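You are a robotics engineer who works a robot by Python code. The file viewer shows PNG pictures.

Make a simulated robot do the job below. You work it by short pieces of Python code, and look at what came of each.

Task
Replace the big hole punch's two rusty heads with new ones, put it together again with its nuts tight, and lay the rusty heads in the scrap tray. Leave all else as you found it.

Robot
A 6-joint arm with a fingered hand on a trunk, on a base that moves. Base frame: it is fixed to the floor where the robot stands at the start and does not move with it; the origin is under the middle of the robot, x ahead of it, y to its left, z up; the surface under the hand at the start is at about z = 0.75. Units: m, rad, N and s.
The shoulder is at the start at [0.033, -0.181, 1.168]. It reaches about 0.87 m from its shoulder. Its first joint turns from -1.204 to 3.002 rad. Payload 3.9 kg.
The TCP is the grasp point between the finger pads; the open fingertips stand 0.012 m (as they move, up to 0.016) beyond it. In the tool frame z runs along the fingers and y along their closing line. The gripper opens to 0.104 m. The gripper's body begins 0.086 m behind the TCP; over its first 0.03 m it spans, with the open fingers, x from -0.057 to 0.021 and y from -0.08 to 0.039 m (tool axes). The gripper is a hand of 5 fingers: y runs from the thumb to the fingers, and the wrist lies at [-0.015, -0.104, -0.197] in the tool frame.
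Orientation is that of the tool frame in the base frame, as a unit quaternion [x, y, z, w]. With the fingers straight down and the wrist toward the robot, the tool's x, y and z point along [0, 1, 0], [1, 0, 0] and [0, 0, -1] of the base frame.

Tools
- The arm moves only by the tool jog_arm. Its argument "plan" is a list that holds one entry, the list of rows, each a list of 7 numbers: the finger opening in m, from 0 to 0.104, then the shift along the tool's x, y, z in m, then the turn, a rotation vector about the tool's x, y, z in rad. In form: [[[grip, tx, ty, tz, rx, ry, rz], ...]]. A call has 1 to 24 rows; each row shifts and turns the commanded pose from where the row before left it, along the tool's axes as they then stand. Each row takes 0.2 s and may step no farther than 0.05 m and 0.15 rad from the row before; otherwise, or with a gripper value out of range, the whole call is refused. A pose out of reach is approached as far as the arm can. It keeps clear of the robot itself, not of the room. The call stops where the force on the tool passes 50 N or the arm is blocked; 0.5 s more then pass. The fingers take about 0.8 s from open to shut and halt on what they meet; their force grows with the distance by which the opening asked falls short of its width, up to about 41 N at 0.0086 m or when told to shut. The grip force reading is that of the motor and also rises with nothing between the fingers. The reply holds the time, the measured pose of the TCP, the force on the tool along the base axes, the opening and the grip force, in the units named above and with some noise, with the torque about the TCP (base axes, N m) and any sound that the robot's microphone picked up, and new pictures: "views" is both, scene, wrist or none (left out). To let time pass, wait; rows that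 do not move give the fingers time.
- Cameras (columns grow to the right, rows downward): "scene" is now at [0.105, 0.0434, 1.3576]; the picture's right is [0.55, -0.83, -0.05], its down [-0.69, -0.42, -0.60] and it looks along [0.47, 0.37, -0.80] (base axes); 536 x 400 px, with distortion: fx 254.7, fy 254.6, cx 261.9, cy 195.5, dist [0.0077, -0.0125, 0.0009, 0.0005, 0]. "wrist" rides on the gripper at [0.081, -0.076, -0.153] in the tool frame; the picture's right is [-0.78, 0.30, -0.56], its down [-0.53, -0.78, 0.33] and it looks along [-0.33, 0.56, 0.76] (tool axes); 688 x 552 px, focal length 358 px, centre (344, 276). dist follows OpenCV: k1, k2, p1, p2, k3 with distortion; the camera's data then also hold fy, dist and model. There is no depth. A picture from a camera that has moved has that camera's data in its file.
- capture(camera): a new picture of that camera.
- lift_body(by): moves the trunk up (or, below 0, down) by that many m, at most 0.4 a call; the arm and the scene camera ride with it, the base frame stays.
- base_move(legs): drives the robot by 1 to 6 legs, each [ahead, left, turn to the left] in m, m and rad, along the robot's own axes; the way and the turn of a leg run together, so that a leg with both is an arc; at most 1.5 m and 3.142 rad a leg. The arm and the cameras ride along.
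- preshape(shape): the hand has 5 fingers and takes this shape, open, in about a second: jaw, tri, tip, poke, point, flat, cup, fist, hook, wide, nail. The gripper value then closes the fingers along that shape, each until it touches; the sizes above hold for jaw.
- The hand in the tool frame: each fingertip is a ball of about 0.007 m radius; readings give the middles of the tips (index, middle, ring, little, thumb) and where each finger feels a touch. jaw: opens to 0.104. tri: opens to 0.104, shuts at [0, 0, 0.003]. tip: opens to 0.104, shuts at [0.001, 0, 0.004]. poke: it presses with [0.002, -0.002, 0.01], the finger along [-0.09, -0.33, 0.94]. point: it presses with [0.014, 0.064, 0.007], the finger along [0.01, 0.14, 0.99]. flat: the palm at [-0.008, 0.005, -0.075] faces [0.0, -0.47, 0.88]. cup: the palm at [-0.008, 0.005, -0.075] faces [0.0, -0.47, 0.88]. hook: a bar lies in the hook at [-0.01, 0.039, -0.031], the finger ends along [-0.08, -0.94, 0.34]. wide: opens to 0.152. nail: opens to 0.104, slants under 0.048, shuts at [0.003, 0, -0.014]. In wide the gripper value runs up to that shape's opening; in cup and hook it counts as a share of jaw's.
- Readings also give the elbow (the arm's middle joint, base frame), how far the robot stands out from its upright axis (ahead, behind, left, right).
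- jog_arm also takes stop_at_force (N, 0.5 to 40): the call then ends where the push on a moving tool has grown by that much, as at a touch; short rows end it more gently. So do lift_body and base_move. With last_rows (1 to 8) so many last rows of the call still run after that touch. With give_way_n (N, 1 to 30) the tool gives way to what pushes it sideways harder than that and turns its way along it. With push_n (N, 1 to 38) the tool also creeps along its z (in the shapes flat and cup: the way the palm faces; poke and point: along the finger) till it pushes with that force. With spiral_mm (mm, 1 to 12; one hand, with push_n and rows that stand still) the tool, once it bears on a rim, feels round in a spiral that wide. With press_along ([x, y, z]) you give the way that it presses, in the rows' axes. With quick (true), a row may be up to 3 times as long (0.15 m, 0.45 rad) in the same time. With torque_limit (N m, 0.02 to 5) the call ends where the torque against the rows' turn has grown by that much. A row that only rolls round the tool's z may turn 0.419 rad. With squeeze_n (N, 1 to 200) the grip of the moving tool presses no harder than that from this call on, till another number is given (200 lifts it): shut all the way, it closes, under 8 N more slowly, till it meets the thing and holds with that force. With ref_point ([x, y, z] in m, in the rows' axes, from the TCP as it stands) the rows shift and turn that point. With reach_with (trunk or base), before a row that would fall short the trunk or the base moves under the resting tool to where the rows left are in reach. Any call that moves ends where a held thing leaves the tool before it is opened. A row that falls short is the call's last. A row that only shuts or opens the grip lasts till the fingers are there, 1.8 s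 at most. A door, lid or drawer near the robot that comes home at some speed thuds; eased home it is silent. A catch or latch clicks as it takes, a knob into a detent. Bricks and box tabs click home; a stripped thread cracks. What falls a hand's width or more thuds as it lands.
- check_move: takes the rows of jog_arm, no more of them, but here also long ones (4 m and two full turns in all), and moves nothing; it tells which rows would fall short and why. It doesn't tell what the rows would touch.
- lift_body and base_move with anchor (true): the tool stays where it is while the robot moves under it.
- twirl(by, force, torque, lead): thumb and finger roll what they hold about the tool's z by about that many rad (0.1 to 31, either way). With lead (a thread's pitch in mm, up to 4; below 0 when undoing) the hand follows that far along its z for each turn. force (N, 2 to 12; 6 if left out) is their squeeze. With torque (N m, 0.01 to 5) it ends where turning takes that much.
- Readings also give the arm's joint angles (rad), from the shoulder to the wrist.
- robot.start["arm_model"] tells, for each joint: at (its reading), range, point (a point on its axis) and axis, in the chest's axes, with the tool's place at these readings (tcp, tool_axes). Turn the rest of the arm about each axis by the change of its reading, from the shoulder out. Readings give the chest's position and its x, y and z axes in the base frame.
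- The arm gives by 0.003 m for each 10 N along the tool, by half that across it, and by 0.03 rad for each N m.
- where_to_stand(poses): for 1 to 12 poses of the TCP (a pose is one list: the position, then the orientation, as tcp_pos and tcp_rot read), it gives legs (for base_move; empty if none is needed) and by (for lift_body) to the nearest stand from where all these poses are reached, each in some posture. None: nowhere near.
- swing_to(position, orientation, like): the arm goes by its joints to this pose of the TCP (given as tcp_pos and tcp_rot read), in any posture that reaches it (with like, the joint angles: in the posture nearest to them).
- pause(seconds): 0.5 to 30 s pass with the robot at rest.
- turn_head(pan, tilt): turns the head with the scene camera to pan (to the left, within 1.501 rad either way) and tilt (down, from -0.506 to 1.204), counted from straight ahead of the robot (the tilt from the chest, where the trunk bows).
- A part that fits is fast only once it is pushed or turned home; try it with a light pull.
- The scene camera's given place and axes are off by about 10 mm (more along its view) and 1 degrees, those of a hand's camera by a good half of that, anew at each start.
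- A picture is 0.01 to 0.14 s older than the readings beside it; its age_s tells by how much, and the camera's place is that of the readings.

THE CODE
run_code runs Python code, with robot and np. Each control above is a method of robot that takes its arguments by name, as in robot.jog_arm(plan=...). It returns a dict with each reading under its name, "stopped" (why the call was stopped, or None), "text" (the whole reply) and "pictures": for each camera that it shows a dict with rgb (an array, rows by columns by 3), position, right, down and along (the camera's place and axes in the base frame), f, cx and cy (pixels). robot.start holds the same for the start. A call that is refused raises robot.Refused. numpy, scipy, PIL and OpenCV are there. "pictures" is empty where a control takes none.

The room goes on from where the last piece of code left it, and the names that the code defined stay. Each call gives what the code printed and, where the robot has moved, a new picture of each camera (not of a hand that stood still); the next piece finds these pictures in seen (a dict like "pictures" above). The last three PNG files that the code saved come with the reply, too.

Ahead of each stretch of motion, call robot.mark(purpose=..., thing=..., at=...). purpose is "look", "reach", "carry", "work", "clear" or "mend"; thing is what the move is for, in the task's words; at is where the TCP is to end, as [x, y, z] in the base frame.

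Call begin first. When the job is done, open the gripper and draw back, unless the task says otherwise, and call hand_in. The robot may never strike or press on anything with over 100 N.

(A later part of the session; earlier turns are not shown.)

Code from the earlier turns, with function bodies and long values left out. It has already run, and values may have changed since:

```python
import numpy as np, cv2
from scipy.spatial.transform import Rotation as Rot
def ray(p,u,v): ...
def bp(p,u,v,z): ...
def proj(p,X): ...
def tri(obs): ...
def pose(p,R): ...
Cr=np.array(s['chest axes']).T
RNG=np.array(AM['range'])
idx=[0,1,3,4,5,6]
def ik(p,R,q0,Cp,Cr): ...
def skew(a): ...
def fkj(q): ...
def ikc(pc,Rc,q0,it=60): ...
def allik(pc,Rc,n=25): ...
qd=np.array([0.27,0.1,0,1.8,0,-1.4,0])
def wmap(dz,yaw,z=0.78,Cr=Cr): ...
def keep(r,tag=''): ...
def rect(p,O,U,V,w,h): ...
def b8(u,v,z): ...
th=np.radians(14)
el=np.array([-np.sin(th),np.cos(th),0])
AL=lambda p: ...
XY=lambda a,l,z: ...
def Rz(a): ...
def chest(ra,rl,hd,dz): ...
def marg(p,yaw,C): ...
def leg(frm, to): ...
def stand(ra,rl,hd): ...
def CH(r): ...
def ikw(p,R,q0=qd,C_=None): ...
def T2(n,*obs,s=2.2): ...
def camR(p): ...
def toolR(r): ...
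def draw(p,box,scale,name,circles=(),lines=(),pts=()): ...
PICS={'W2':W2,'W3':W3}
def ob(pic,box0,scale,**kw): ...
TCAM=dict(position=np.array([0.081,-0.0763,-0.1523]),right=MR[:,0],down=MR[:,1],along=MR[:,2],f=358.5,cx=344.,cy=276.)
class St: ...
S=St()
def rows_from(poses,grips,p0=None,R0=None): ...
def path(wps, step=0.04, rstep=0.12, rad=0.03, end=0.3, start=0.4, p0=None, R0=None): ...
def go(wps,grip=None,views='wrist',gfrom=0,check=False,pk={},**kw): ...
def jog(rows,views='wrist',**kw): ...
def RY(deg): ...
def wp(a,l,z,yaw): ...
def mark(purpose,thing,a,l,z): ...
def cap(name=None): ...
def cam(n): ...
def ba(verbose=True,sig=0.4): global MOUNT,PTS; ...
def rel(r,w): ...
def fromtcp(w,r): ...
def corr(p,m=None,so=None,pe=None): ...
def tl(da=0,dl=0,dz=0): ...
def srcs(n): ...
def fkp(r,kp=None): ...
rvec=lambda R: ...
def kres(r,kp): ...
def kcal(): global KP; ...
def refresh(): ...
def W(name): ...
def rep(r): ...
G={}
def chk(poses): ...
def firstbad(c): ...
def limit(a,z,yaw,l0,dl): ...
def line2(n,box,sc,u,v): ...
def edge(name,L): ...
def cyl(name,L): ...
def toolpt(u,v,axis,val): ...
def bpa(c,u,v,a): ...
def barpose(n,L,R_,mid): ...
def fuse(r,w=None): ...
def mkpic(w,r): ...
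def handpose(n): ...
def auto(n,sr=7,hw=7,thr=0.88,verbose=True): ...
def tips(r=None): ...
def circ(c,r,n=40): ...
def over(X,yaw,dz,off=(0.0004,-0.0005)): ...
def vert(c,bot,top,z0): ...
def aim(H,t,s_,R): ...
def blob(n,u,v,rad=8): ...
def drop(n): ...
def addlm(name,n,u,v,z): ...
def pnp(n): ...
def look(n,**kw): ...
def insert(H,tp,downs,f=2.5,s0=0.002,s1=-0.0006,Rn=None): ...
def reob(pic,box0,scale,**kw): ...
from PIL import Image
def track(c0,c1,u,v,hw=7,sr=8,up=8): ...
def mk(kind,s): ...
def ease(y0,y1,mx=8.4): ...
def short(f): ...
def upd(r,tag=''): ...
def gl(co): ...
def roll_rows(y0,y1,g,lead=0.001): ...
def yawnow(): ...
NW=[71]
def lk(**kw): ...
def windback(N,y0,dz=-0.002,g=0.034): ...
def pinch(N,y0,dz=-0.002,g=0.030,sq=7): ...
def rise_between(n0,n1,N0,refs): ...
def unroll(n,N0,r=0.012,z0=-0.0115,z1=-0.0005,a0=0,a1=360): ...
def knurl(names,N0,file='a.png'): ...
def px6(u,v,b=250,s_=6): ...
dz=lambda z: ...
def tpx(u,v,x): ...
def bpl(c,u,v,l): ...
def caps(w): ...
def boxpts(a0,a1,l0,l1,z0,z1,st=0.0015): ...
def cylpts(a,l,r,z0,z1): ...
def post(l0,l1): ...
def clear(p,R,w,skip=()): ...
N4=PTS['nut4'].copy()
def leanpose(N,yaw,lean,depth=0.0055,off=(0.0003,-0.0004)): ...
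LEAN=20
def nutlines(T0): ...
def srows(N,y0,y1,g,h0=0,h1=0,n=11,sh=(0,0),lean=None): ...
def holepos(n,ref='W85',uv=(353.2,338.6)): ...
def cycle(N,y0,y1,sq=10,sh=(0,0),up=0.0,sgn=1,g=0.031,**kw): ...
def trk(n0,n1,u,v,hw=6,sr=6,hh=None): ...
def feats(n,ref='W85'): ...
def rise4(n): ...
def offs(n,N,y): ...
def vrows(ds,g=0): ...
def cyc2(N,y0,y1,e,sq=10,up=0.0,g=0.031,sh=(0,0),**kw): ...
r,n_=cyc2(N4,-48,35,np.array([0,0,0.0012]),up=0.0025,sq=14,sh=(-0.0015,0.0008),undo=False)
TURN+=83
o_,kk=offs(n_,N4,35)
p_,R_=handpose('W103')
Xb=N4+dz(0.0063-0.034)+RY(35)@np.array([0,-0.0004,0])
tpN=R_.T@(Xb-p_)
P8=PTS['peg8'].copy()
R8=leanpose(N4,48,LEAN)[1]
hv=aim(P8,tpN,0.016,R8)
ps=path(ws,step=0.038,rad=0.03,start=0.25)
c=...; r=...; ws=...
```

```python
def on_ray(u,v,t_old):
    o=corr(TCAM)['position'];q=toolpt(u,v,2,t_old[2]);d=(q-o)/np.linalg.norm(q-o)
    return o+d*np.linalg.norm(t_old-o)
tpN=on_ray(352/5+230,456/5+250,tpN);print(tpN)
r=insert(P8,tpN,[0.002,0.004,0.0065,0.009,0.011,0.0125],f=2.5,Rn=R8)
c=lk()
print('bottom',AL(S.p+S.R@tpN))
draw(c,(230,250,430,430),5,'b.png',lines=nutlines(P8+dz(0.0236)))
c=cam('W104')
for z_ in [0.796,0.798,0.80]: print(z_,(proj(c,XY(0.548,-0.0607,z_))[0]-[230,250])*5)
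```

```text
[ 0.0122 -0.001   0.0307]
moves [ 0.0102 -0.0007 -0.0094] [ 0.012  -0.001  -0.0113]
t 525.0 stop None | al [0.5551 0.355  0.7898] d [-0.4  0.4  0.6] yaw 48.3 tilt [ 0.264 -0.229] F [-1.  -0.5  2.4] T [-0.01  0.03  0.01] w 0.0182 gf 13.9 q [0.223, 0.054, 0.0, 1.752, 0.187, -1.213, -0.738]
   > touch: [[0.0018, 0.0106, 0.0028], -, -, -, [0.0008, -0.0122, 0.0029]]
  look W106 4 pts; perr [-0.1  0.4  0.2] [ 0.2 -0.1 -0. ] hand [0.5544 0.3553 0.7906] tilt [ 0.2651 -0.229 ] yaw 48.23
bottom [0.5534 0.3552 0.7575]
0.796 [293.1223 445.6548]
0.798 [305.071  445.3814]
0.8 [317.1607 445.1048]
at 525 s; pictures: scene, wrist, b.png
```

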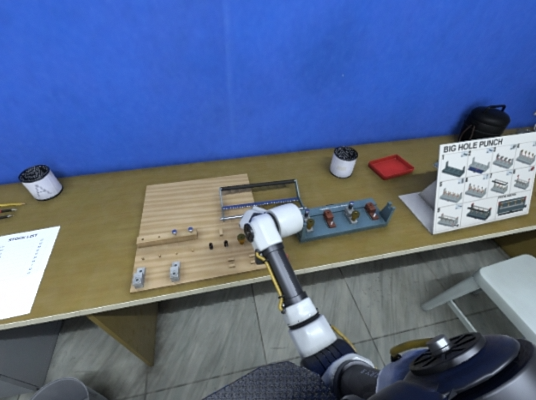

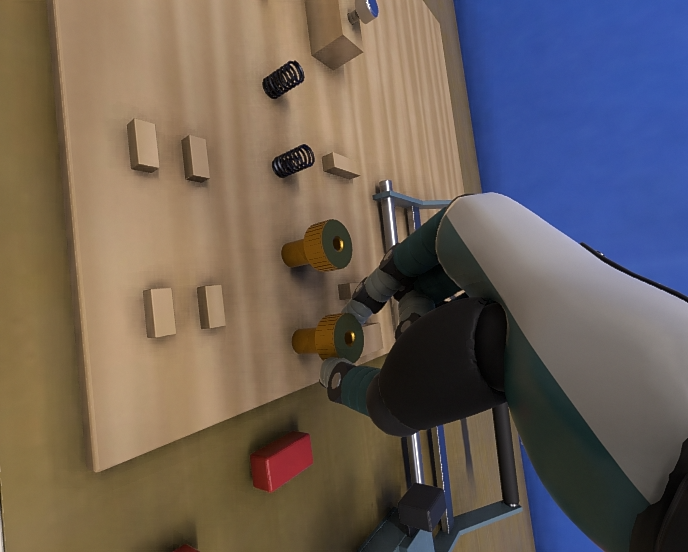

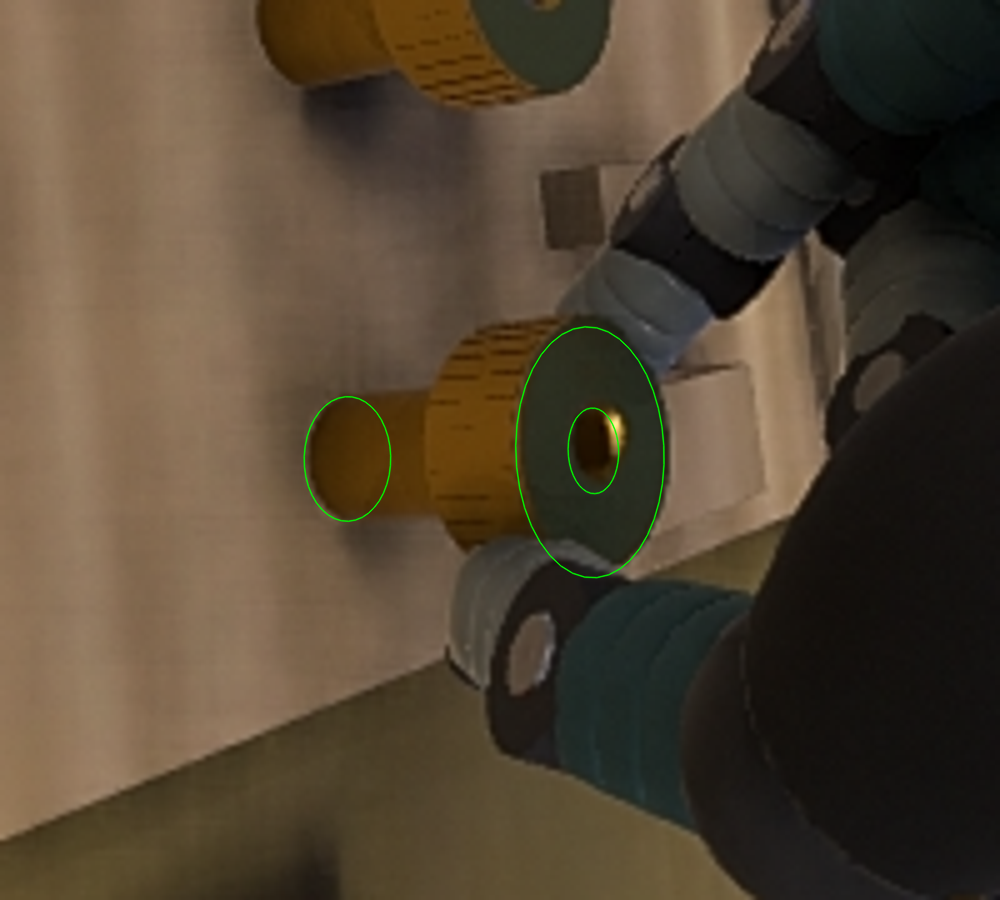

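```python
G['nut4_park']=handpose('W106')
def show(n,box,sc,file,g=0.8,k=330,**kw):
    x_=draw(cam(n),box,sc,None,**kw)
    Image.fromarray(np.clip((x_/255.)**g*k,0,255).astype(np.uint8)).save(file)
tr_=[XY(*q,0.77) for q in [(0.808,-0.203),(0.837,-0.352),(0.737,-0.366),(0.712,-0.220),(0.808,-0.203)]]
show('W82',(290,0,688,300),3.5,'a.png',lines=[np.array(tr_)])
show('W83',(290,0,688,300),3.5,'b.png',lines=[np.array(tr_)])
show('W53',(290,0,688,300),3.5,'c.png',lines=[np.array(tr_)])
print(short(chest),'\n',short(marg),'\n',short(stand),'\n',short(leg),'\n',short(ikw))
print([k for k in PICS])
```

```text
Rz + NULL th hd + CALL R= XY + NULL ra, rl 0 CALL R np array + NULL|self -0.0034 -0.003 1.1706 dz + BUILD_LIST CALL @ + R Cr @ BUILD_TUPLE RETURN_VALUE 
 ikc + NULL C 1 BINARY_SUBSCR T p, C 0 BINARY_SUBSCR - @ C 1 BINARY_SUBSCR T Rdown + NULL th np radians + NULL|self yaw CALL + CALL @ qd 40 CALL UNPACK_SEQUENCE q, e= e 0.001 bool(>) to L1 -0.2 e 5 * - q BUILD_TUPLE RETURN_VALUE np minimum + NULL|self q idx BINARY_SUBSCR RNG idx 0 BUILD_TUPLE BINARY_SUBSCR - RNG idx 1 BUILD_TUPLE BINARY_SUBSCR q idx BINARY_SUBSCR - CALL m= min + NULL m 2 BINARY_SUBSCR q 3 BINARY_SUBSCR 0.45 - CALL m 2 STORE_SUBSCR= min + NULL m 1 BINARY_SUBSCR 0.1 + 1.4 q 1 BINARY_SUBSCR - CALL m 1 STORE_SUBSCR= m min + NULL|self CALL q BUILD_TUPLE RETURN_VALUE 
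 XY + NULL ra, rl 0 CALL p, p= 0 BINARY_SUBSCR p 1 BINARY_SUBSCR th np radians + NULL|self hd CALL + BUILD_LIST RETURN_VALUE 
 Rz + NULL frm 2 BINARY_SUBSCR UNARY_NEGATIVE CALL None 2 BUILD_SLICE None 2 BUILD_SLICE BUILD_TUPLE BINARY_SUBSCR np array + NULL|self to None 2 BINARY_SLICE CALL np array + NULL|self frm None 2 BINARY_SLICE CALL - @ d, to= 2 BINARY_SUBSCR frm 2 BINARY_SUBSCR - w= abs + NULL w CALL 1e-06 bool(<) to L1 float + NULL d 0 BINARY_SUBSCR CALL float + NULL d 1 BINARY_SUBSCR CALL 0.0 BUILD_LIST RETURN_VALUE np array + NULL|self np sin + NULL|self w CALL 1 np cos + NULL|self w CALL - UNARY_NEGATIVE BUILD_LIST 1 np cos + NULL|self w CALL - np sin + NULL|self w CALL BUILD_LIST BUILD_LIST CALL w / V= np linalg solve + NULL|self V, d CALL v= float + NULL v 0 BINARY_SUBSCR CALL float + NULL v 1 BINARY_SUBSCR CALL float + NULL w CALL BUILD_LIST RETURN_VALUE 
 C_ COPY TO_BOOL to L1 C c= ikc + NULL c 1 BINARY_SUBSCR T np array + NULL|self p CALL c 0 BINARY_SUBSCR - @ c 1 BINARY_SUBSCR T R @ q0 CALL RETURN_VALUE
['W2', 'W3', 'W4', 'W5', 'W6', 'W7', 'W8', 'W9', 'W10', 'W11', 'W12', 'W13', 'W14', 'W15', 'W16', 'W17', 'W18', 'W19', 'W20', 'W21', 'W22', 'W23', 'W24', 'W25', 'W26', 'W27', 'W28', 'W29', 'W30', 'W31', 'W32', 'W33', 'W34', 'W35', 'W36', 'W37', 'W38', 'W39', 'W40', 'W41', 'W42', 'W43', 'W44', 'W45', 'W46', 'W47', 'W48', 'W49', 'W50', 'W51', 'W52', 'W53', 'W54', 'W55', 'W56', 'W57', 'W58', 'W59', 'W60', 'W61', 'W62', 'W63', 'W64', 'W65', 'W66', 'W67', 'W68', 'W69', 'W70', 'W71', 'W72', 'W73', 'W74', 'W75', 'W76', 'W77', 'W78', 'W79', 'W80', 'W81', 'W82', 'W83', 'W84', 'W85', 'W86', 'W87', 'W88', 'W89', 'W90', 'W91', 'W92', 'W93', 'W94', 'W95', 'W96', 'W97', 'W98', 'W99', 'W100', 'W101', 'W102', 'W103', 'W104', 'W105', 'W106']
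at 525 s; pictures: a.png, b.png, c.png
```

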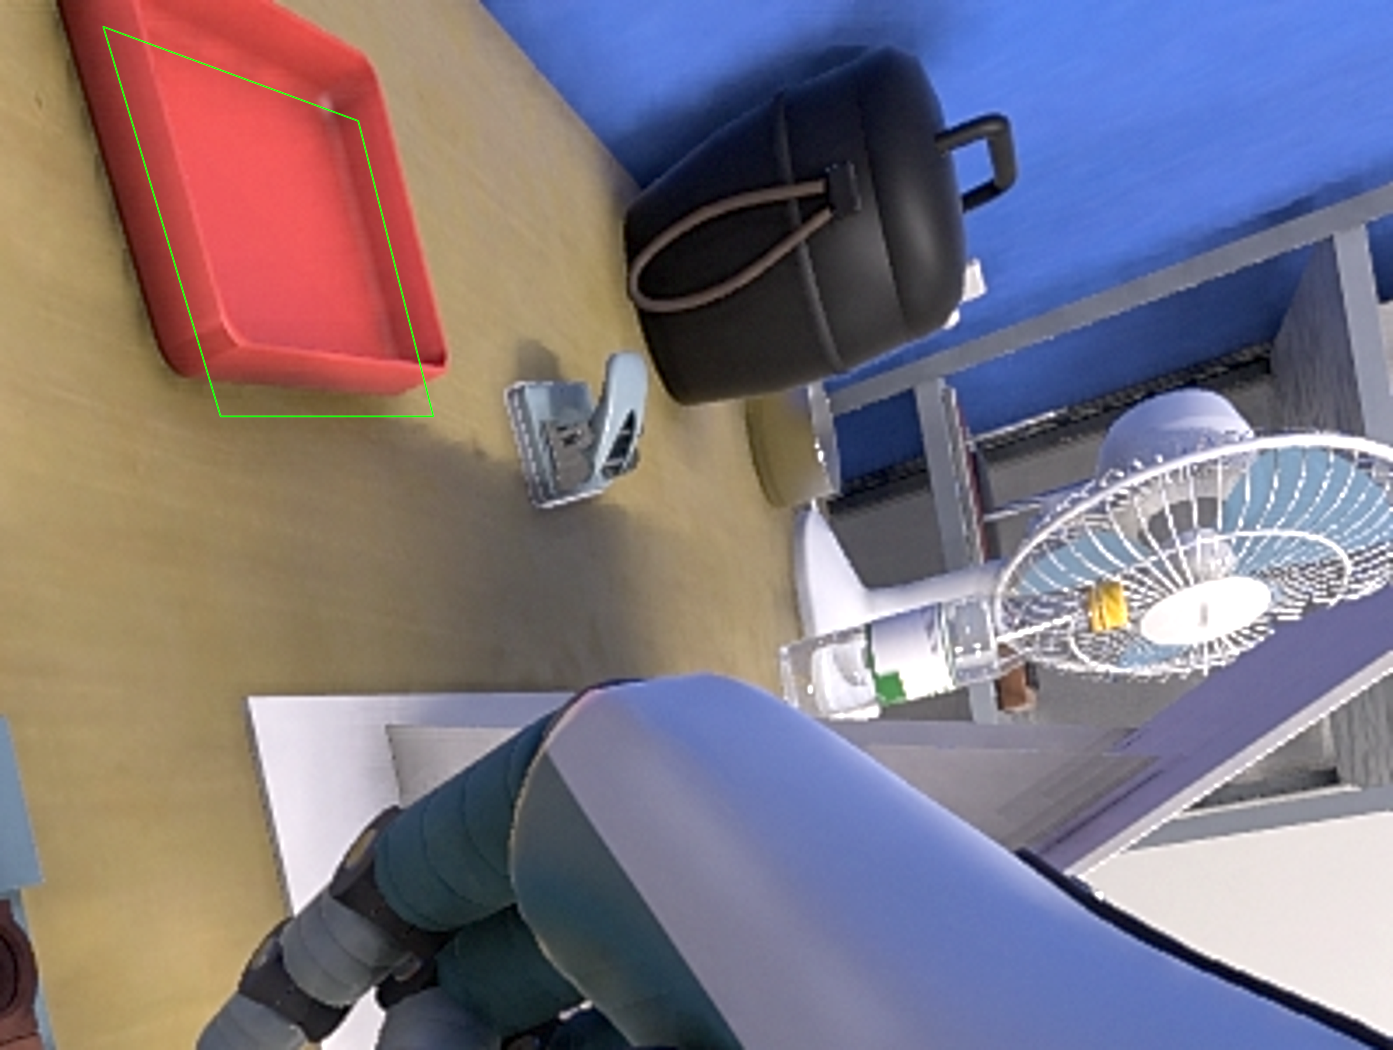

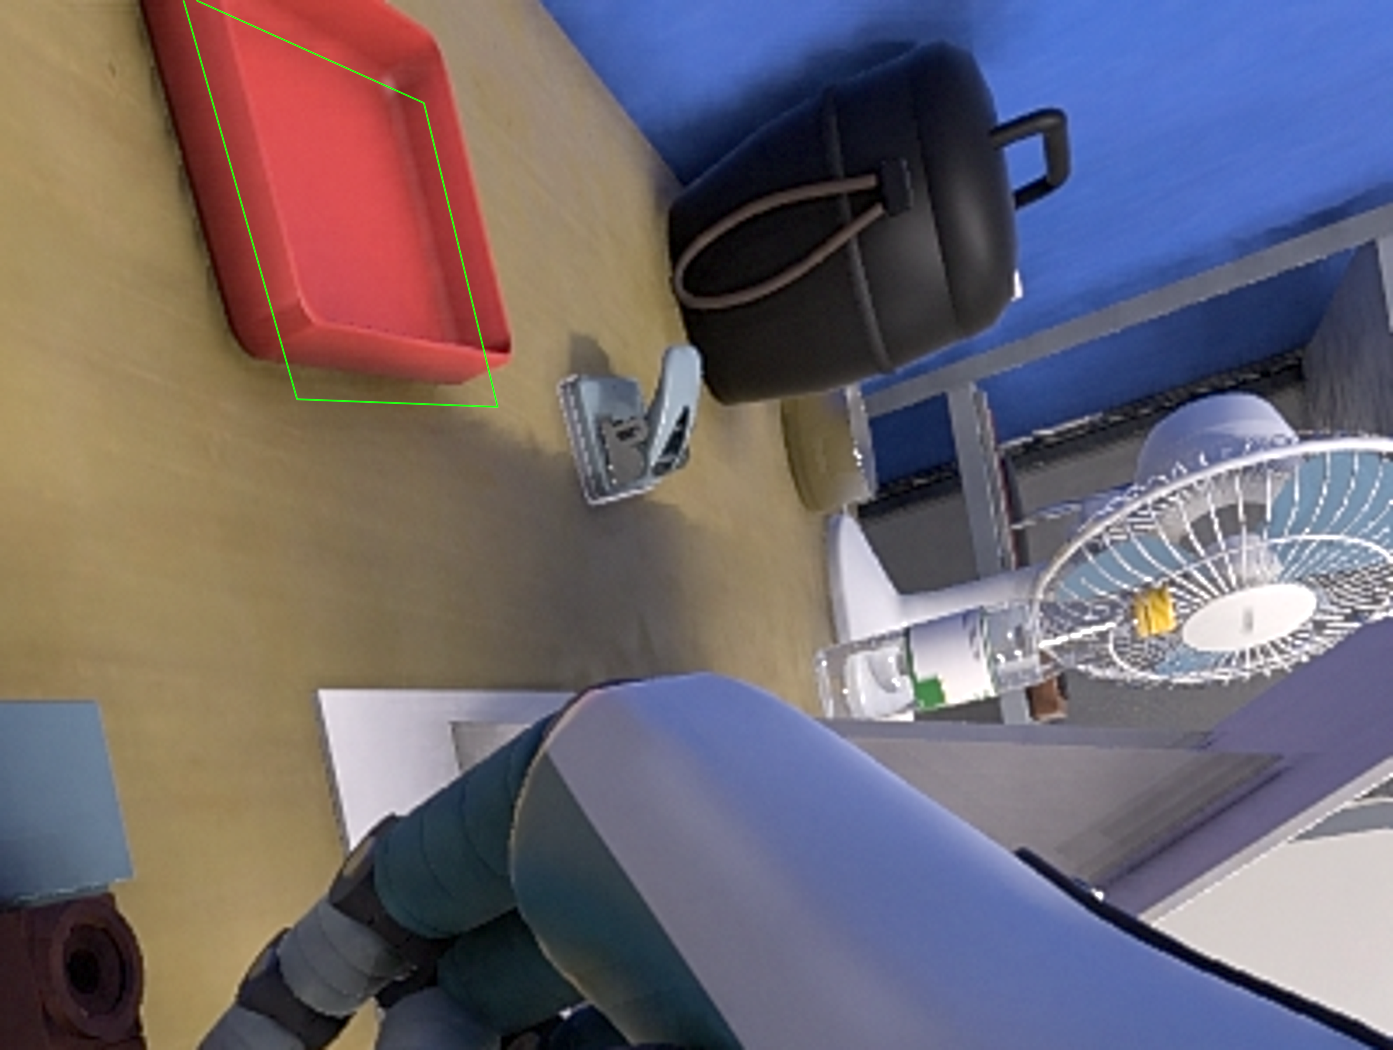

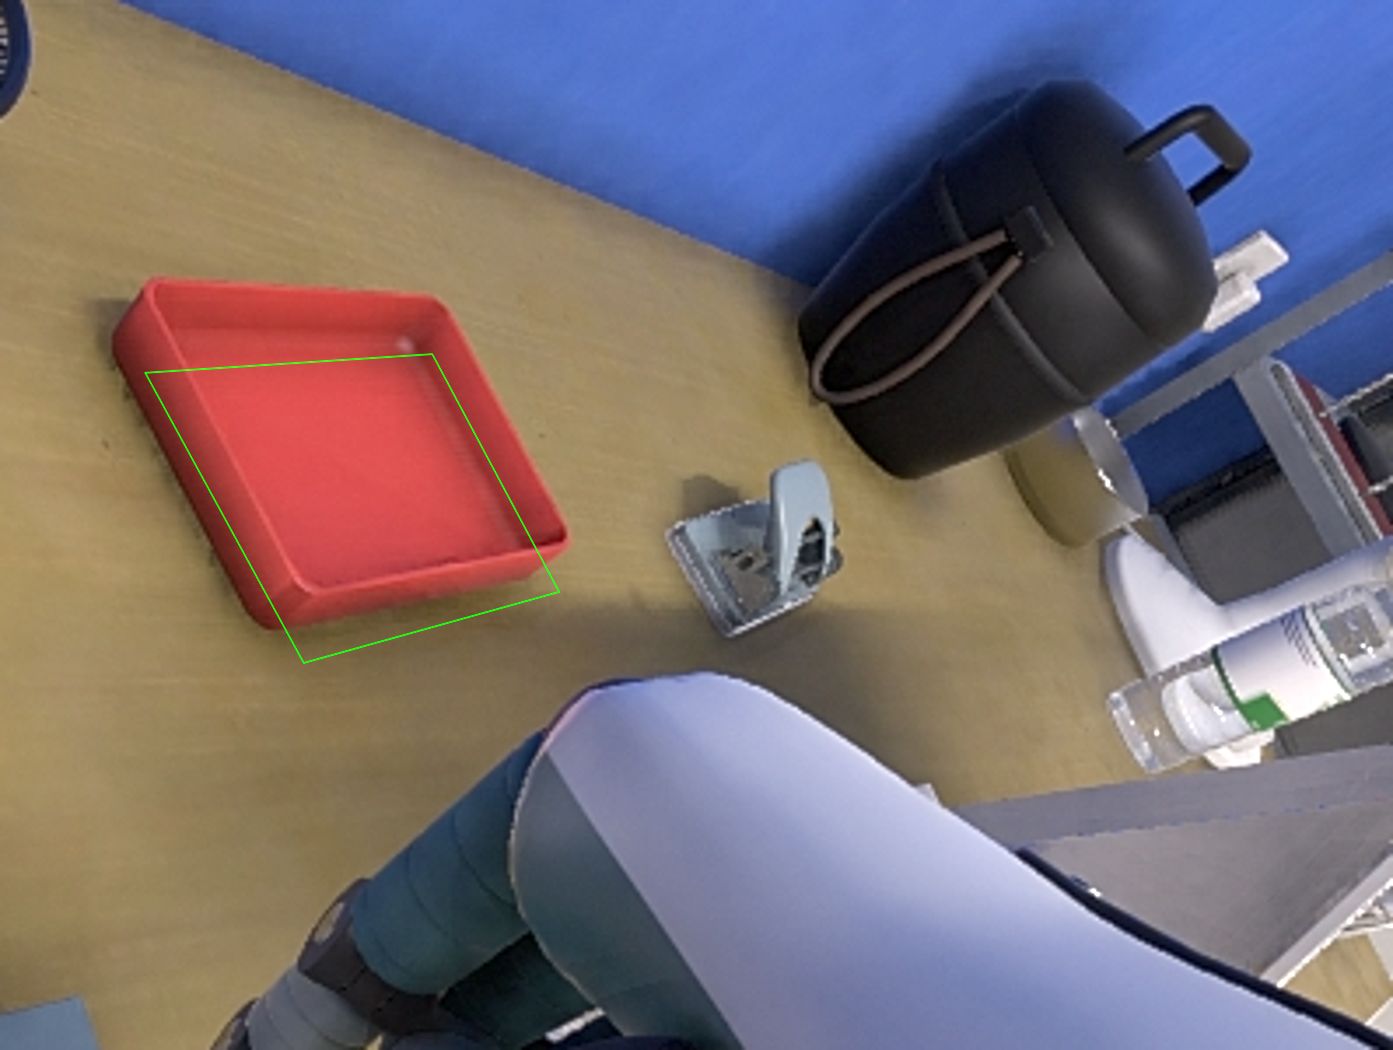

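```python
print(short(tri))
def q35(u,v): return (u/3.5+290,v/3.5)
def T3(obs):
    o=tri([(cam(n),)+q35(*uv) for n,uv in obs.items()])
    X=o[0] if isinstance(o,tuple) else o
    return np.round(AL(X),4),[np.round((proj(cam(n),X)[0]-q35(*uv)),1).tolist() for n,uv in obs.items()]
print('NL',T3({'W82':(232,345),'W83':(306,324),'W53':(303,595)}))
print('NR',T3({'W82':(447,366),'W83':(512,357),'W53':(570,542)}))
print('FR',T3({'W82':(371,60),'W83':(435,38),'W53':(438,296)}))
for z_ in [0.77,0.775,0.78]: print('FL',z_,AL(bp(cam('W53'),*q35(148,278),z_)),AL(bp(cam('W53'),*q35(303,595),z_)),AL(bp(cam('W53'),*q35(570,542),z_)),AL(bp(cam('W53'),*q35(438,296),z_)))
print('bottom NL',AL(bp(cam('W53'),*q35(265,628),0.75)),AL(bp(cam('W82'),*q35(180,375),0.75)))
print('foot corner',T3({'W82':(248,697),'W83':(319,690)}),AL(bp(cam('W82'),*q35(248,697),0.752)))
print('foot corner W64',AL(bp(cam('W64'),281,11,0.752)))
sp=robot.capture(camera='scene')['pictures']['scene']
x_=Image.fromarray(sp['rgb']).crop((330,100,536,260)).resize((1442,1120),Image.BICUBIC);x_.save('a.png')
show('W62',(370,0,600,200),6,'b.png')
```

```text
np zeros + NULL|self (3, 3) CALL A= np zeros + NULL|self 3 CALL b= obs GET_ITER to L2 UNPACK_SEQUENCE p, u= v= ray + NULL p, u v CALL UNPACK_SEQUENCE o, d= np eye + NULL|self 3 CALL np outer + NULL|self d, d CALL - M, A= M += A, b= M, o @ += b= to L1 END_FOR np linalg solve + NULL|self A, b CALL X= X, obs GET_ITER p u v SWAP BUILD_LIST SWAP GET_ITER to L4 UNPACK_SEQUENCE p, u= v= np round + NULL|self proj + NULL p, X CALL 0 BINARY_SUBSCR u, v BUILD_LIST - 1 CALL LIST_APPEND to L3 END_FOR SWAP v= u= p= BUILD_TUPLE RETURN_VALUE SWAP SWAP v= u= p= RERAISE
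NL (array([ 0.7314, -0.2269,  0.7737]), [[-0.5, -0.5], [0.3, -0.0], [0.3, 0.4]])
NR (array([ 0.7571, -0.3836,  0.7723]), [[0.3, 0.3], [-0.2, -0.0], [-0.2, -0.2]])
FR (array([ 0.8634, -0.3687,  0.7723]), [[-0.1, -0.5], [0.1, 0.5], [0.0, 0.0]])
FL 0.77 [ 0.8442 -0.22    0.77  ] [ 0.7343 -0.2313  0.77  ] [ 0.7585 -0.3881  0.77  ] [ 0.8663 -0.373   0.77  ]
FL 0.775 [ 0.8385 -0.2141  0.775 ] [ 0.731  -0.2252  0.775 ] [ 0.7548 -0.3786  0.775 ] [ 0.8602 -0.3638  0.775 ]
FL 0.78 [ 0.8329 -0.2083  0.78  ] [ 0.7278 -0.2191  0.78  ] [ 0.751  -0.3691  0.78  ] [ 0.854  -0.3546  0.78  ]
bottom NL [ 0.7353 -0.2328  0.75  ] [ 0.7345 -0.2363  0.75  ]
foot corner (array([ 0.64  , -0.2317,  0.7528]), [[-0.0, -0.2], [0.0, 0.2]]) [ 0.64   -0.2329  0.752 ]
foot corner W64 [ 0.6394 -0.2314  0.752 ]
at 525 s; pictures: a.png, b.png
```

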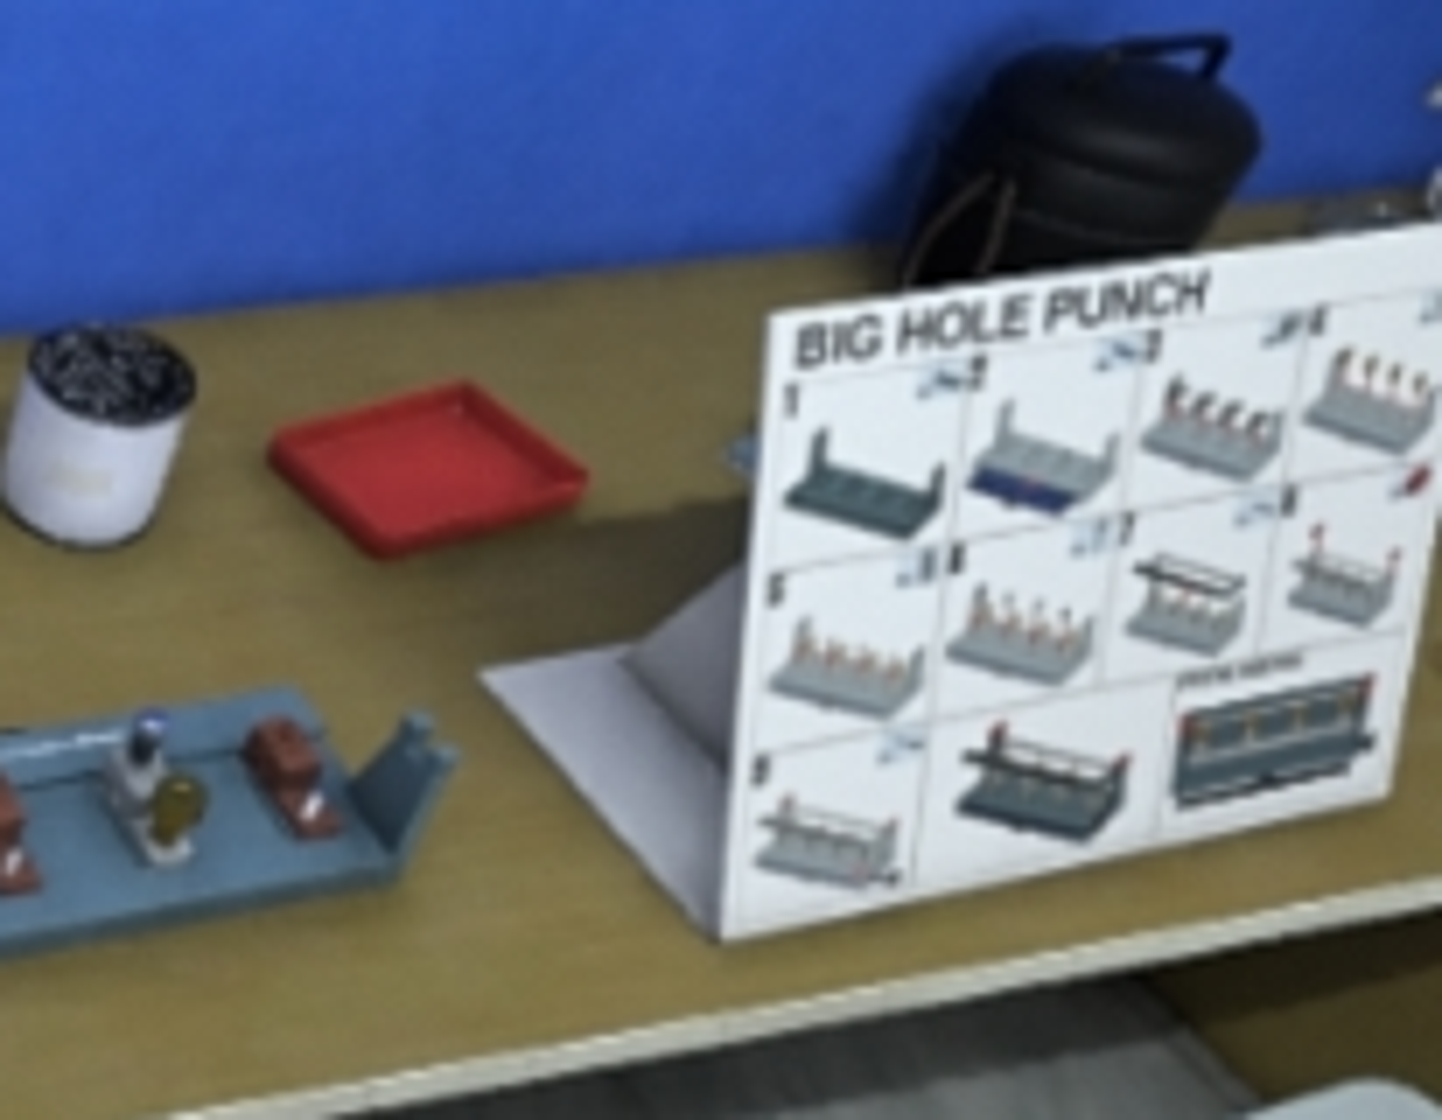

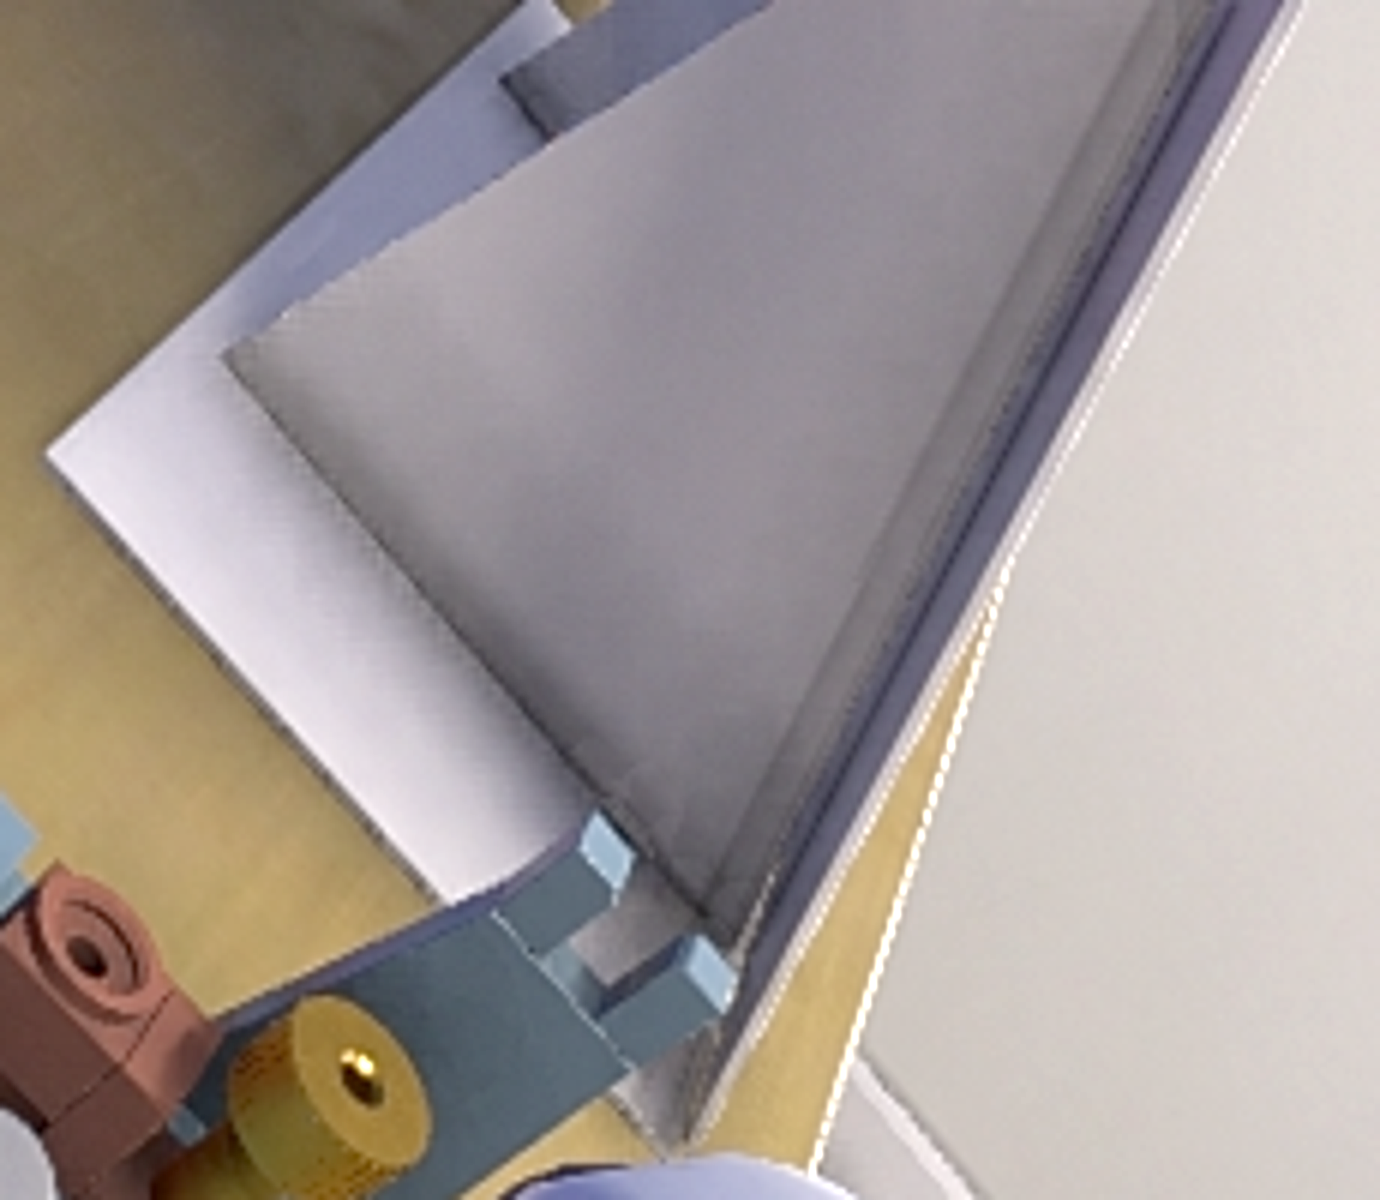

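```python
def bpl(c,u,v,l):
    o,d=ray(c,u,v);t=(l-o@el)/(d@el);return o+t*d
print('sheet top (scene)',AL(bpl(sp,440,145,-0.232)),'bottom',AL(bpl(sp,330+722/7,100+940/7,-0.232)),AL(bp(sp,330+722/7,100+940/7,0.752)),'foot',AL(bp(sp,330+482/7,100+675/7,0.752)))
c=cam('W62');print([np.round(AL(bpl(c,370+u/6,v/6,-0.232)),4) for u,v in [(690,1140),(1000,560),(1305,0)]])
print(Cr, CH(S.r))
def hpose(a,l,z,yaw,lean):
    R=RY(yaw)@Rot.from_rotvec([0,np.radians(-lean),0]).as_matrix()
    return XY(a,l,z)-R@np.array([0,0,0.003]),R   # (a,l,z) is the middle between the tips
for a_ in [0.576,0.580,0.584]:
    print(a_,[(ln,clear(*hpose(a_,-0.0607,0.793,-90,ln),0.034,skip=('blk4',))) for ln in (0,5,10,15,20,25)])
print('yaw90',[(ln,clear(*hpose(0.578,-0.0607,0.793,90,ln),0.034,skip=('blk4',))) for ln in (-15,-10,0,10)])
print('head2',[(ln,clear(*hpose(0.578,0.099,0.793,-90,ln),0.034)) for ln in (-25,-15,0,15)])
def PQ(p,R): return [float(x) for x in p]+[float(x) for x in Rot.from_matrix(R).as_quat()]
def wts(ps):
    r=robot.where_to_stand(poses=[PQ(*q) for q in ps]);
    legs=r.get('legs');st=np.array(S.r['robot x, y, heading'],float)
    if legs:
        for ah,lf,tn in legs:
            V=np.eye(2) if abs(tn)<1e-6 else np.array([[np.sin(tn),-(1-np.cos(tn))],[1-np.cos(tn),np.sin(tn)]])/tn
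            st=st+np.r_[Rz(st[2])[:2,:2]@V@[ah,lf],tn]
    return r['text'].replace('\n',' | ')[:300],np.round(AL(np.r_[st[:2],0])[:2],3),round(np.degrees(st[2]-th),1)
H2=hpose(0.578,0.099,0.793,-90,0);H4=hpose(0.580,-0.0607,0.793,-90,15)
for ty,ln in [(-60,0),(-30,15),(-45,15)]:
    print(ty,ln,wts([H2,H4,hpose(0.77,-0.265,0.772,ty,ln),hpose(0.77,-0.265,0.83,ty,ln)]))
NB=hpose(0.485,0.609,0.777,90,0);NA=hpose(0.488,0.708,0.777,90,15)
print(wts([NB,H2]));print(wts([NB,NA]));print(wts([NB,H4]));print(wts([NA,H2]));print(wts([NB]))
```

```text
sheet top (scene) [ 0.6045 -0.232   0.9952] bottom [ 0.4529 -0.232   0.739 ] [ 0.4462 -0.2191  0.752 ] foot [ 0.6272 -0.2137  0.752 ]
[array([ 0.4515, -0.232 ,  0.7579]), array([ 0.5107, -0.232 ,  0.8619]), array([ 0.548 , -0.232 ,  0.9287])]
[[ 0.996   0.      0.0895]
 [ 0.0004  1.     -0.0039]
 [-0.0895  0.0039  0.996 ]] (array([-0.1414,  0.4544,  1.2296]), array([[ 0.8962, -0.442 ,  0.0388],
       [ 0.4417,  0.897 ,  0.0167],
       [-0.0422,  0.0022,  0.9991]]))
0.576 [(0, (np.float64(-4.1), 'postR', 'R')), (5, (np.float64(-3.4), 'postR', 'R')), (10, (np.float64(-1.1), 'postR', 'R')), (15, (np.float64(2.3), 'postR', 'R')), (20, (np.float64(6.1), 'postR', 'R')), (25, (np.float64(7.4), 'postR', 'I'))]
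0.58 [(0, (np.float64(-3.5), 'postR', 'R')), (5, (np.float64(-1.0), 'postR', 'R')), (10, (np.float64(2.2), 'postR', 'R')), (15, (np.float64(5.9), 'postR', 'R')), (20, (np.float64(9.7), 'postR', 'L')), (25, (np.float64(11.2), 'postR', 'I'))]
0.584 [(0, (np.float64(-1.1), 'postR', 'R')), (5, (np.float64(2.2), 'postR', 'R')), (10, (np.float64(4.9), 'postR', 'L')), (15, (np.float64(7.7), 'postR', 'L')), (20, (np.float64(11.7), 'postR', 'L')), (25, (np.float64(15.1), 'postR', 'I'))]
yaw90 [(-15, (np.float64(9.0), 'postR', 'T')), (-10, (np.float64(9.0), 'postR', 'T')), (0, (np.float64(9.0), 'postR', 'T')), (10, (np.float64(2.3), 'postR', 'T'))]
head2 [(-25, (np.float64(22.0), 'nut1', 'T')), (-15, (np.float64(22.6), 'pin1', 'T')), (0, (np.float64(20.5), 'pin1', 'T')), (15, (np.float64(21.1), 'pin1', 'T'))]
-60 0 ('legs: [[0.075, -0.375, 0.0], [0.0, 0.0, 0.524]] | by: 0.1', array([0.142, 0.131]), np.float64(42.1))
-30 15 ('legs: [[0.075, -0.375, 0.0], [0.0, 0.0, 0.524]] | by: 0.1', array([0.142, 0.131]), np.float64(42.1))
-45 15 ('legs: [[0.075, -0.375, 0.0], [0.0, 0.0, 0.524]] | by: 0.1', array([0.142, 0.131]), np.float64(42.1))
('legs: [] | by: -0.1', array([-0.011,  0.482]), np.float64(12.1))
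('legs: [[0.0, 0.0, 0.262]] | by: 0.0', array([-0.011,  0.482]), np.float64(27.1))
('legs: [[0.0, -0.15, 0.0], [0.0, 0.0, 0.262]] | by: -0.1', array([0.021, 0.336]), np.float64(27.1))
('legs: [[0.0, 0.0, 0.262]] | by: -0.1', array([-0.011,  0.482]), np.float64(27.1))
('legs: [] | by: -0.1', array([-0.011,  0.482]), np.float64(12.1))
at 525 s; pictures: scene, wrist
```

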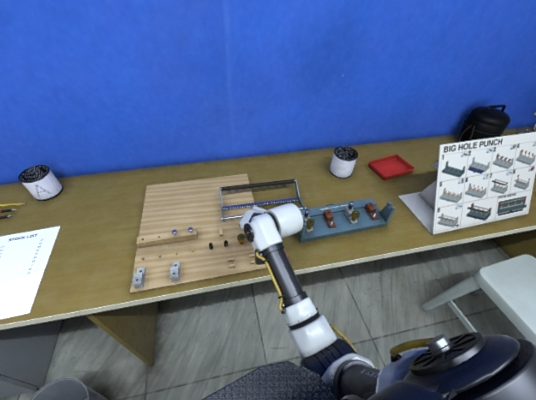

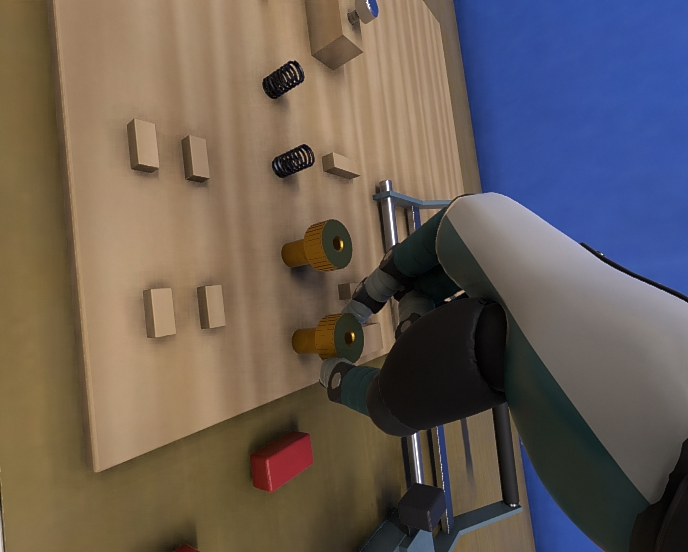

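```python
st0=np.array(S.r['robot x, y, heading'],float)
C0=CH(S.r);Cloc=(Rz(st0[2]).T@(C0[0]-np.r_[st0[:2],0]),Rz(st0[2]).T@C0[1])
print(Cloc)
def chestat(st): return (np.r_[st[0],st[1],0]+Rz(st[2])@Cloc[0],Rz(st[2])@Cloc[1])
def virt(q,st):
    cur=np.array(S.r['robot x, y, heading'],float);Rr=Rz(cur[2]-st[2])
    return (np.r_[cur[:2],0]+Rr@(q[0]-np.r_[st[0],st[1],0]),Rr@q[1])
def qm(q,st,q0=None):
    j,e=ikw(q[0],q[1],qd if q0 is None else q0,C_=chestat(st))
    if e>1e-3: return -0.2-5*e,j
    m=np.minimum(j[idx]-RNG[idx,0],RNG[idx,1]-j[idx]);m[2]=min(m[2],j[3]-0.35);m[1]=min(j[1]+0.15,1.45-j[1])
    return m.min(),j
import itertools,time
t0=time.time();res=[]
H2=hpose(0.578,0.099,0.793,-90,0);H4=hpose(0.582,-0.0607,0.793,-90,15)
for ra,rl,hd in itertools.product([0.06,0.11],[0.05,0.12,0.19],[0,15,30]):
    st=stand(ra,rl,hd)
    m=[qm(q,st)[0] for q in [H2,H4]]
    t2={ty:round(qm(hpose(0.772,-0.295,0.772,ty,0),st)[0],2) for ty in (-40,-60)}
    t4={ty:round(qm(hpose(0.772,-0.26,0.772,ty,15),st)[0],2) for ty in (-15,-35)}
    print(ra,rl,hd,np.round(m,2),t2,t4)
print(time.time()-t0)
```

```text
(array([-0.0179, -0.0036,  1.2296]), array([[ 0.9991, -0.0018,  0.0422],
       [ 0.0019,  1.    , -0.0021],
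       [-0.0422,  0.0022,  0.9991]]))
0.06 0.05 0 [-1.14 -0.23] {-40: np.float64(-0.34), -60: np.float64(-0.47)} {-15: np.float64(-0.31), -35: np.float64(-0.52)}
0.06 0.05 15 [-0.38 -0.  ] {-40: np.float64(0.22), -60: np.float64(-0.22)} {-15: np.float64(0.3), -35: np.float64(-0.21)}
0.06 0.05 30 [-0.08 -0.51] {-40: np.float64(0.64), -60: np.float64(0.45)} {-15: np.float64(0.69), -35: np.float64(0.47)}
0.06 0.12 0 [-0.8  -0.12] {-40: np.float64(-0.42), -60: np.float64(-0.47)} {-15: np.float64(-0.43), -35: np.float64(-0.49)}
0.06 0.12 15 [-0.21  0.  ] {-40: np.float64(-0.22), -60: np.float64(-0.32)} {-15: np.float64(0.14), -35: np.float64(-0.28)}
0.06 0.12 30 [-0.23 -0.51] {-40: np.float64(0.48), -60: np.float64(0.26)} {-15: np.float64(0.59), -35: np.float64(0.36)}
0.06 0.19 0 [-0.43  0.  ] {-40: np.float64(-0.57), -60: np.float64(-0.62)} {-15: np.float64(-0.5), -35: np.float64(-0.52)}
0.06 0.19 15 [-0.1   0.02] {-40: np.float64(-0.44), -60: np.float64(-0.49)} {-15: np.float64(-0.25), -35: np.float64(-0.44)}
0.06 0.19 30 [-0.28 -0.46] {-40: np.float64(-0.01), -60: np.float64(-0.32)} {-15: np.float64(0.38), -35: np.float64(0.03)}
0.11 0.05 0 [-1.4 -0.3] {-40: np.float64(0.24), -60: np.float64(-0.15)} {-15: np.float64(0.17), -35: np.float64(-0.1)}
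0.11 0.05 15 [-0.65 -0.3 ] {-40: np.float64(0.54), -60: np.float64(0.48)} {-15: np.float64(0.46), -35: np.float64(0.4)}
0.11 0.05 30 [-0.24 -0.64] {-40: np.float64(0.68), -60: np.float64(0.65)} {-15: np.float64(0.77), -35: np.float64(0.68)}
0.11 0.12 0 [-1.04 -0.16] {-40: np.float64(0.0), -60: np.float64(-0.27)} {-15: np.float64(0.21), -35: np.float64(-0.62)}
0.11 0.12 15 [-0.33 -0.31] {-40: np.float64(0.56), -60: np.float64(0.38)} {-15: np.float64(0.59), -35: np.float64(0.44)}
0.11 0.12 30 [-0.28 -0.67] {-40: np.float64(0.55), -60: np.float64(0.65)} {-15: np.float64(0.63), -35: np.float64(0.73)}
0.11 0.19 0 [-0.65 -0.02] {-40: np.float64(-0.31), -60: np.float64(-0.44)} {-15: np.float64(-0.66), -35: np.float64(-0.33)}
0.11 0.19 15 [-0.16 -0.31] {-40: np.float64(0.31), -60: np.float64(0.05)} {-15: np.float64(0.49), -35: np.float64(0.26)}
0.11 0.19 30 [-0.34 -0.63] {-40: np.float64(0.48), -60: np.float64(0.53)} {-15: np.float64(0.52), -35: np.float64(0.63)}
1.7246768474578857
at 525 s; pictures: none, as the robot has not moved
```

```python
np.set_printoptions(legacy='1.25') if False else None
def fm(x): return '%5.2f'%x
H2p=hpose(0.578,0.099,0.793,90,0);H4p=hpose(0.580,-0.0607,0.793,90,0)
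for ra,rl,hd in itertools.product([0.03,0.07,0.11],[-0.02,0.05,0.12,0.19],[10,20,30,40]):
    st=stand(ra,rl,hd)
    m=[qm(q,st)[0] for q in [H2,H4,H2p,H4p]]
    t2=[qm(hpose(0.772,-0.295,0.772,ty,0),st)[0] for ty in (-40,-60)]
    if max(t2)>0.15: print(ra,rl,hd,'H2- H4- H2+ H4+',*map(fm,m),'| tray',*map(fm,t2))
st=stand(0.06,0.05,25)
for q in [H2,H4,H2p,H4p,hpose(0.772,-0.295,0.772,-50,0)]: print(np.round(qm(q,st)[1],2))
```

```text
0.03 -0.02 30 H2- H4- H2+ H4+ -0.12 -0.36  0.24  0.53 | tray  0.47  0.18
0.03 -0.02 40 H2- H4- H2+ H4+ -0.22 -0.58  0.50  0.49 | tray  0.67  0.49
0.03 0.05 30 H2- H4- H2+ H4+ -0.04 -0.40  0.43  0.65 | tray  0.36  0.01
0.03 0.05 40 H2- H4- H2+ H4+ -0.32 -0.62  0.64  0.15 | tray  0.57  0.39
0.03 0.12 40 H2- H4- H2+ H4+ -0.39 -0.58  0.58 -0.25 | tray  0.38  0.07
0.07 -0.02 10 H2- H4- H2+ H4+ -0.95 -0.20 -0.20  0.16 | tray  0.26 -0.21
0.07 -0.02 20 H2- H4- H2+ H4+ -0.45 -0.29 -0.02  0.33 | tray  0.49  0.32
0.07 -0.02 30 H2- H4- H2+ H4+ -0.18 -0.50  0.20  0.57 | tray  0.72  0.59
0.07 -0.02 40 H2- H4- H2+ H4+ -0.33 -0.73  0.47  0.40 | tray  0.60  0.60
0.07 0.05 20 H2- H4- H2+ H4+ -0.25 -0.32  0.15  0.41 | tray  0.49  0.25
0.07 0.05 30 H2- H4- H2+ H4+ -0.10 -0.54  0.41  0.57 | tray  0.71  0.54
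0.07 0.05 40 H2- H4- H2+ H4+ -0.41 -0.78  0.60 -0.33 | tray  0.46  0.57
0.07 0.12 20 H2- H4- H2+ H4+ -0.15 -0.33  0.31  0.51 | tray  0.31 -0.02
0.07 0.12 30 H2- H4- H2+ H4+ -0.25 -0.55  0.53  0.28 | tray  0.57  0.39
0.07 0.12 40 H2- H4- H2+ H4+ -0.48 -0.73  0.51 -0.34 | tray  0.37  0.48
0.07 0.19 30 H2- H4- H2+ H4+ -0.29 -0.50  0.65  0.03 | tray  0.25 -0.22
0.07 0.19 40 H2- H4- H2+ H4+ -0.53 -0.46 -0.06 -0.41 | tray  0.37  0.31
0.11 -0.02 10 H2- H4- H2+ H4+ -1.19 -0.25 -0.25  0.14 | tray  0.30  0.26
0.11 -0.02 20 H2- H4- H2+ H4+ -0.68 -0.38 -0.08  0.32 | tray  0.51  0.45
0.11 -0.02 30 H2- H4- H2+ H4+ -0.21 -0.59  0.14  0.52 | tray  0.73  0.55
0.11 -0.02 40 H2- H4- H2+ H4+ -0.39 -0.85  0.41  0.29 | tray  0.51  0.53
0.11 0.05 10 H2- H4- H2+ H4+ -0.89 -0.21 -0.11  0.22 | tray  0.43  0.36
0.11 0.05 20 H2- H4- H2+ H4+ -0.42 -0.41  0.11  0.46 | tray  0.65  0.58
0.11 0.05 30 H2- H4- H2+ H4+ -0.24 -0.64  0.38  0.46 | tray  0.68  0.65
0.11 0.05 40 H2- H4- H2+ H4+ -0.45 -0.91  0.47 -0.46 | tray  0.30  0.46
0.11 0.12 10 H2- H4- H2+ H4+ -0.56 -0.21  0.08  0.29 | tray  0.43  0.21
0.11 0.12 20 H2- H4- H2+ H4+ -0.22 -0.43  0.30  0.63 | tray  0.67  0.52
0.11 0.12 30 H2- H4- H2+ H4+ -0.28 -0.67  0.52 -0.03 | tray  0.55  0.65
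0.11 0.12 40 H2- H4- H2+ H4+ -0.52 -0.85  0.42 -0.86 | tray  0.15  0.33
0.11 0.19 20 H2- H4- H2+ H4+ -0.08 -0.42  0.42  0.40 | tray  0.45  0.27
0.11 0.19 30 H2- H4- H2+ H4+ -0.34 -0.63  0.51 -0.25 | tray  0.48  0.53
0.11 0.19 40 H2- H4- H2+ H4+ -0.59 -0.41 -0.43 -0.98 | tray  0.18  0.29
[ 0.61 -0.31  0.    1.02 -0.82 -1.95  2.05]
[ 0.54  0.02  0.    1.19 -0.55 -2.01  1.72]
[ 0.37  0.13  0.    1.65  0.71 -1.65 -0.97]
[ 0.16  0.66  0.    1.74  1.22 -1.46 -0.99]
[ 0.61  0.53  0.    0.79 -0.13 -1.1   1.12]
at 525 s; pictures: none, as the robot has not moved
```

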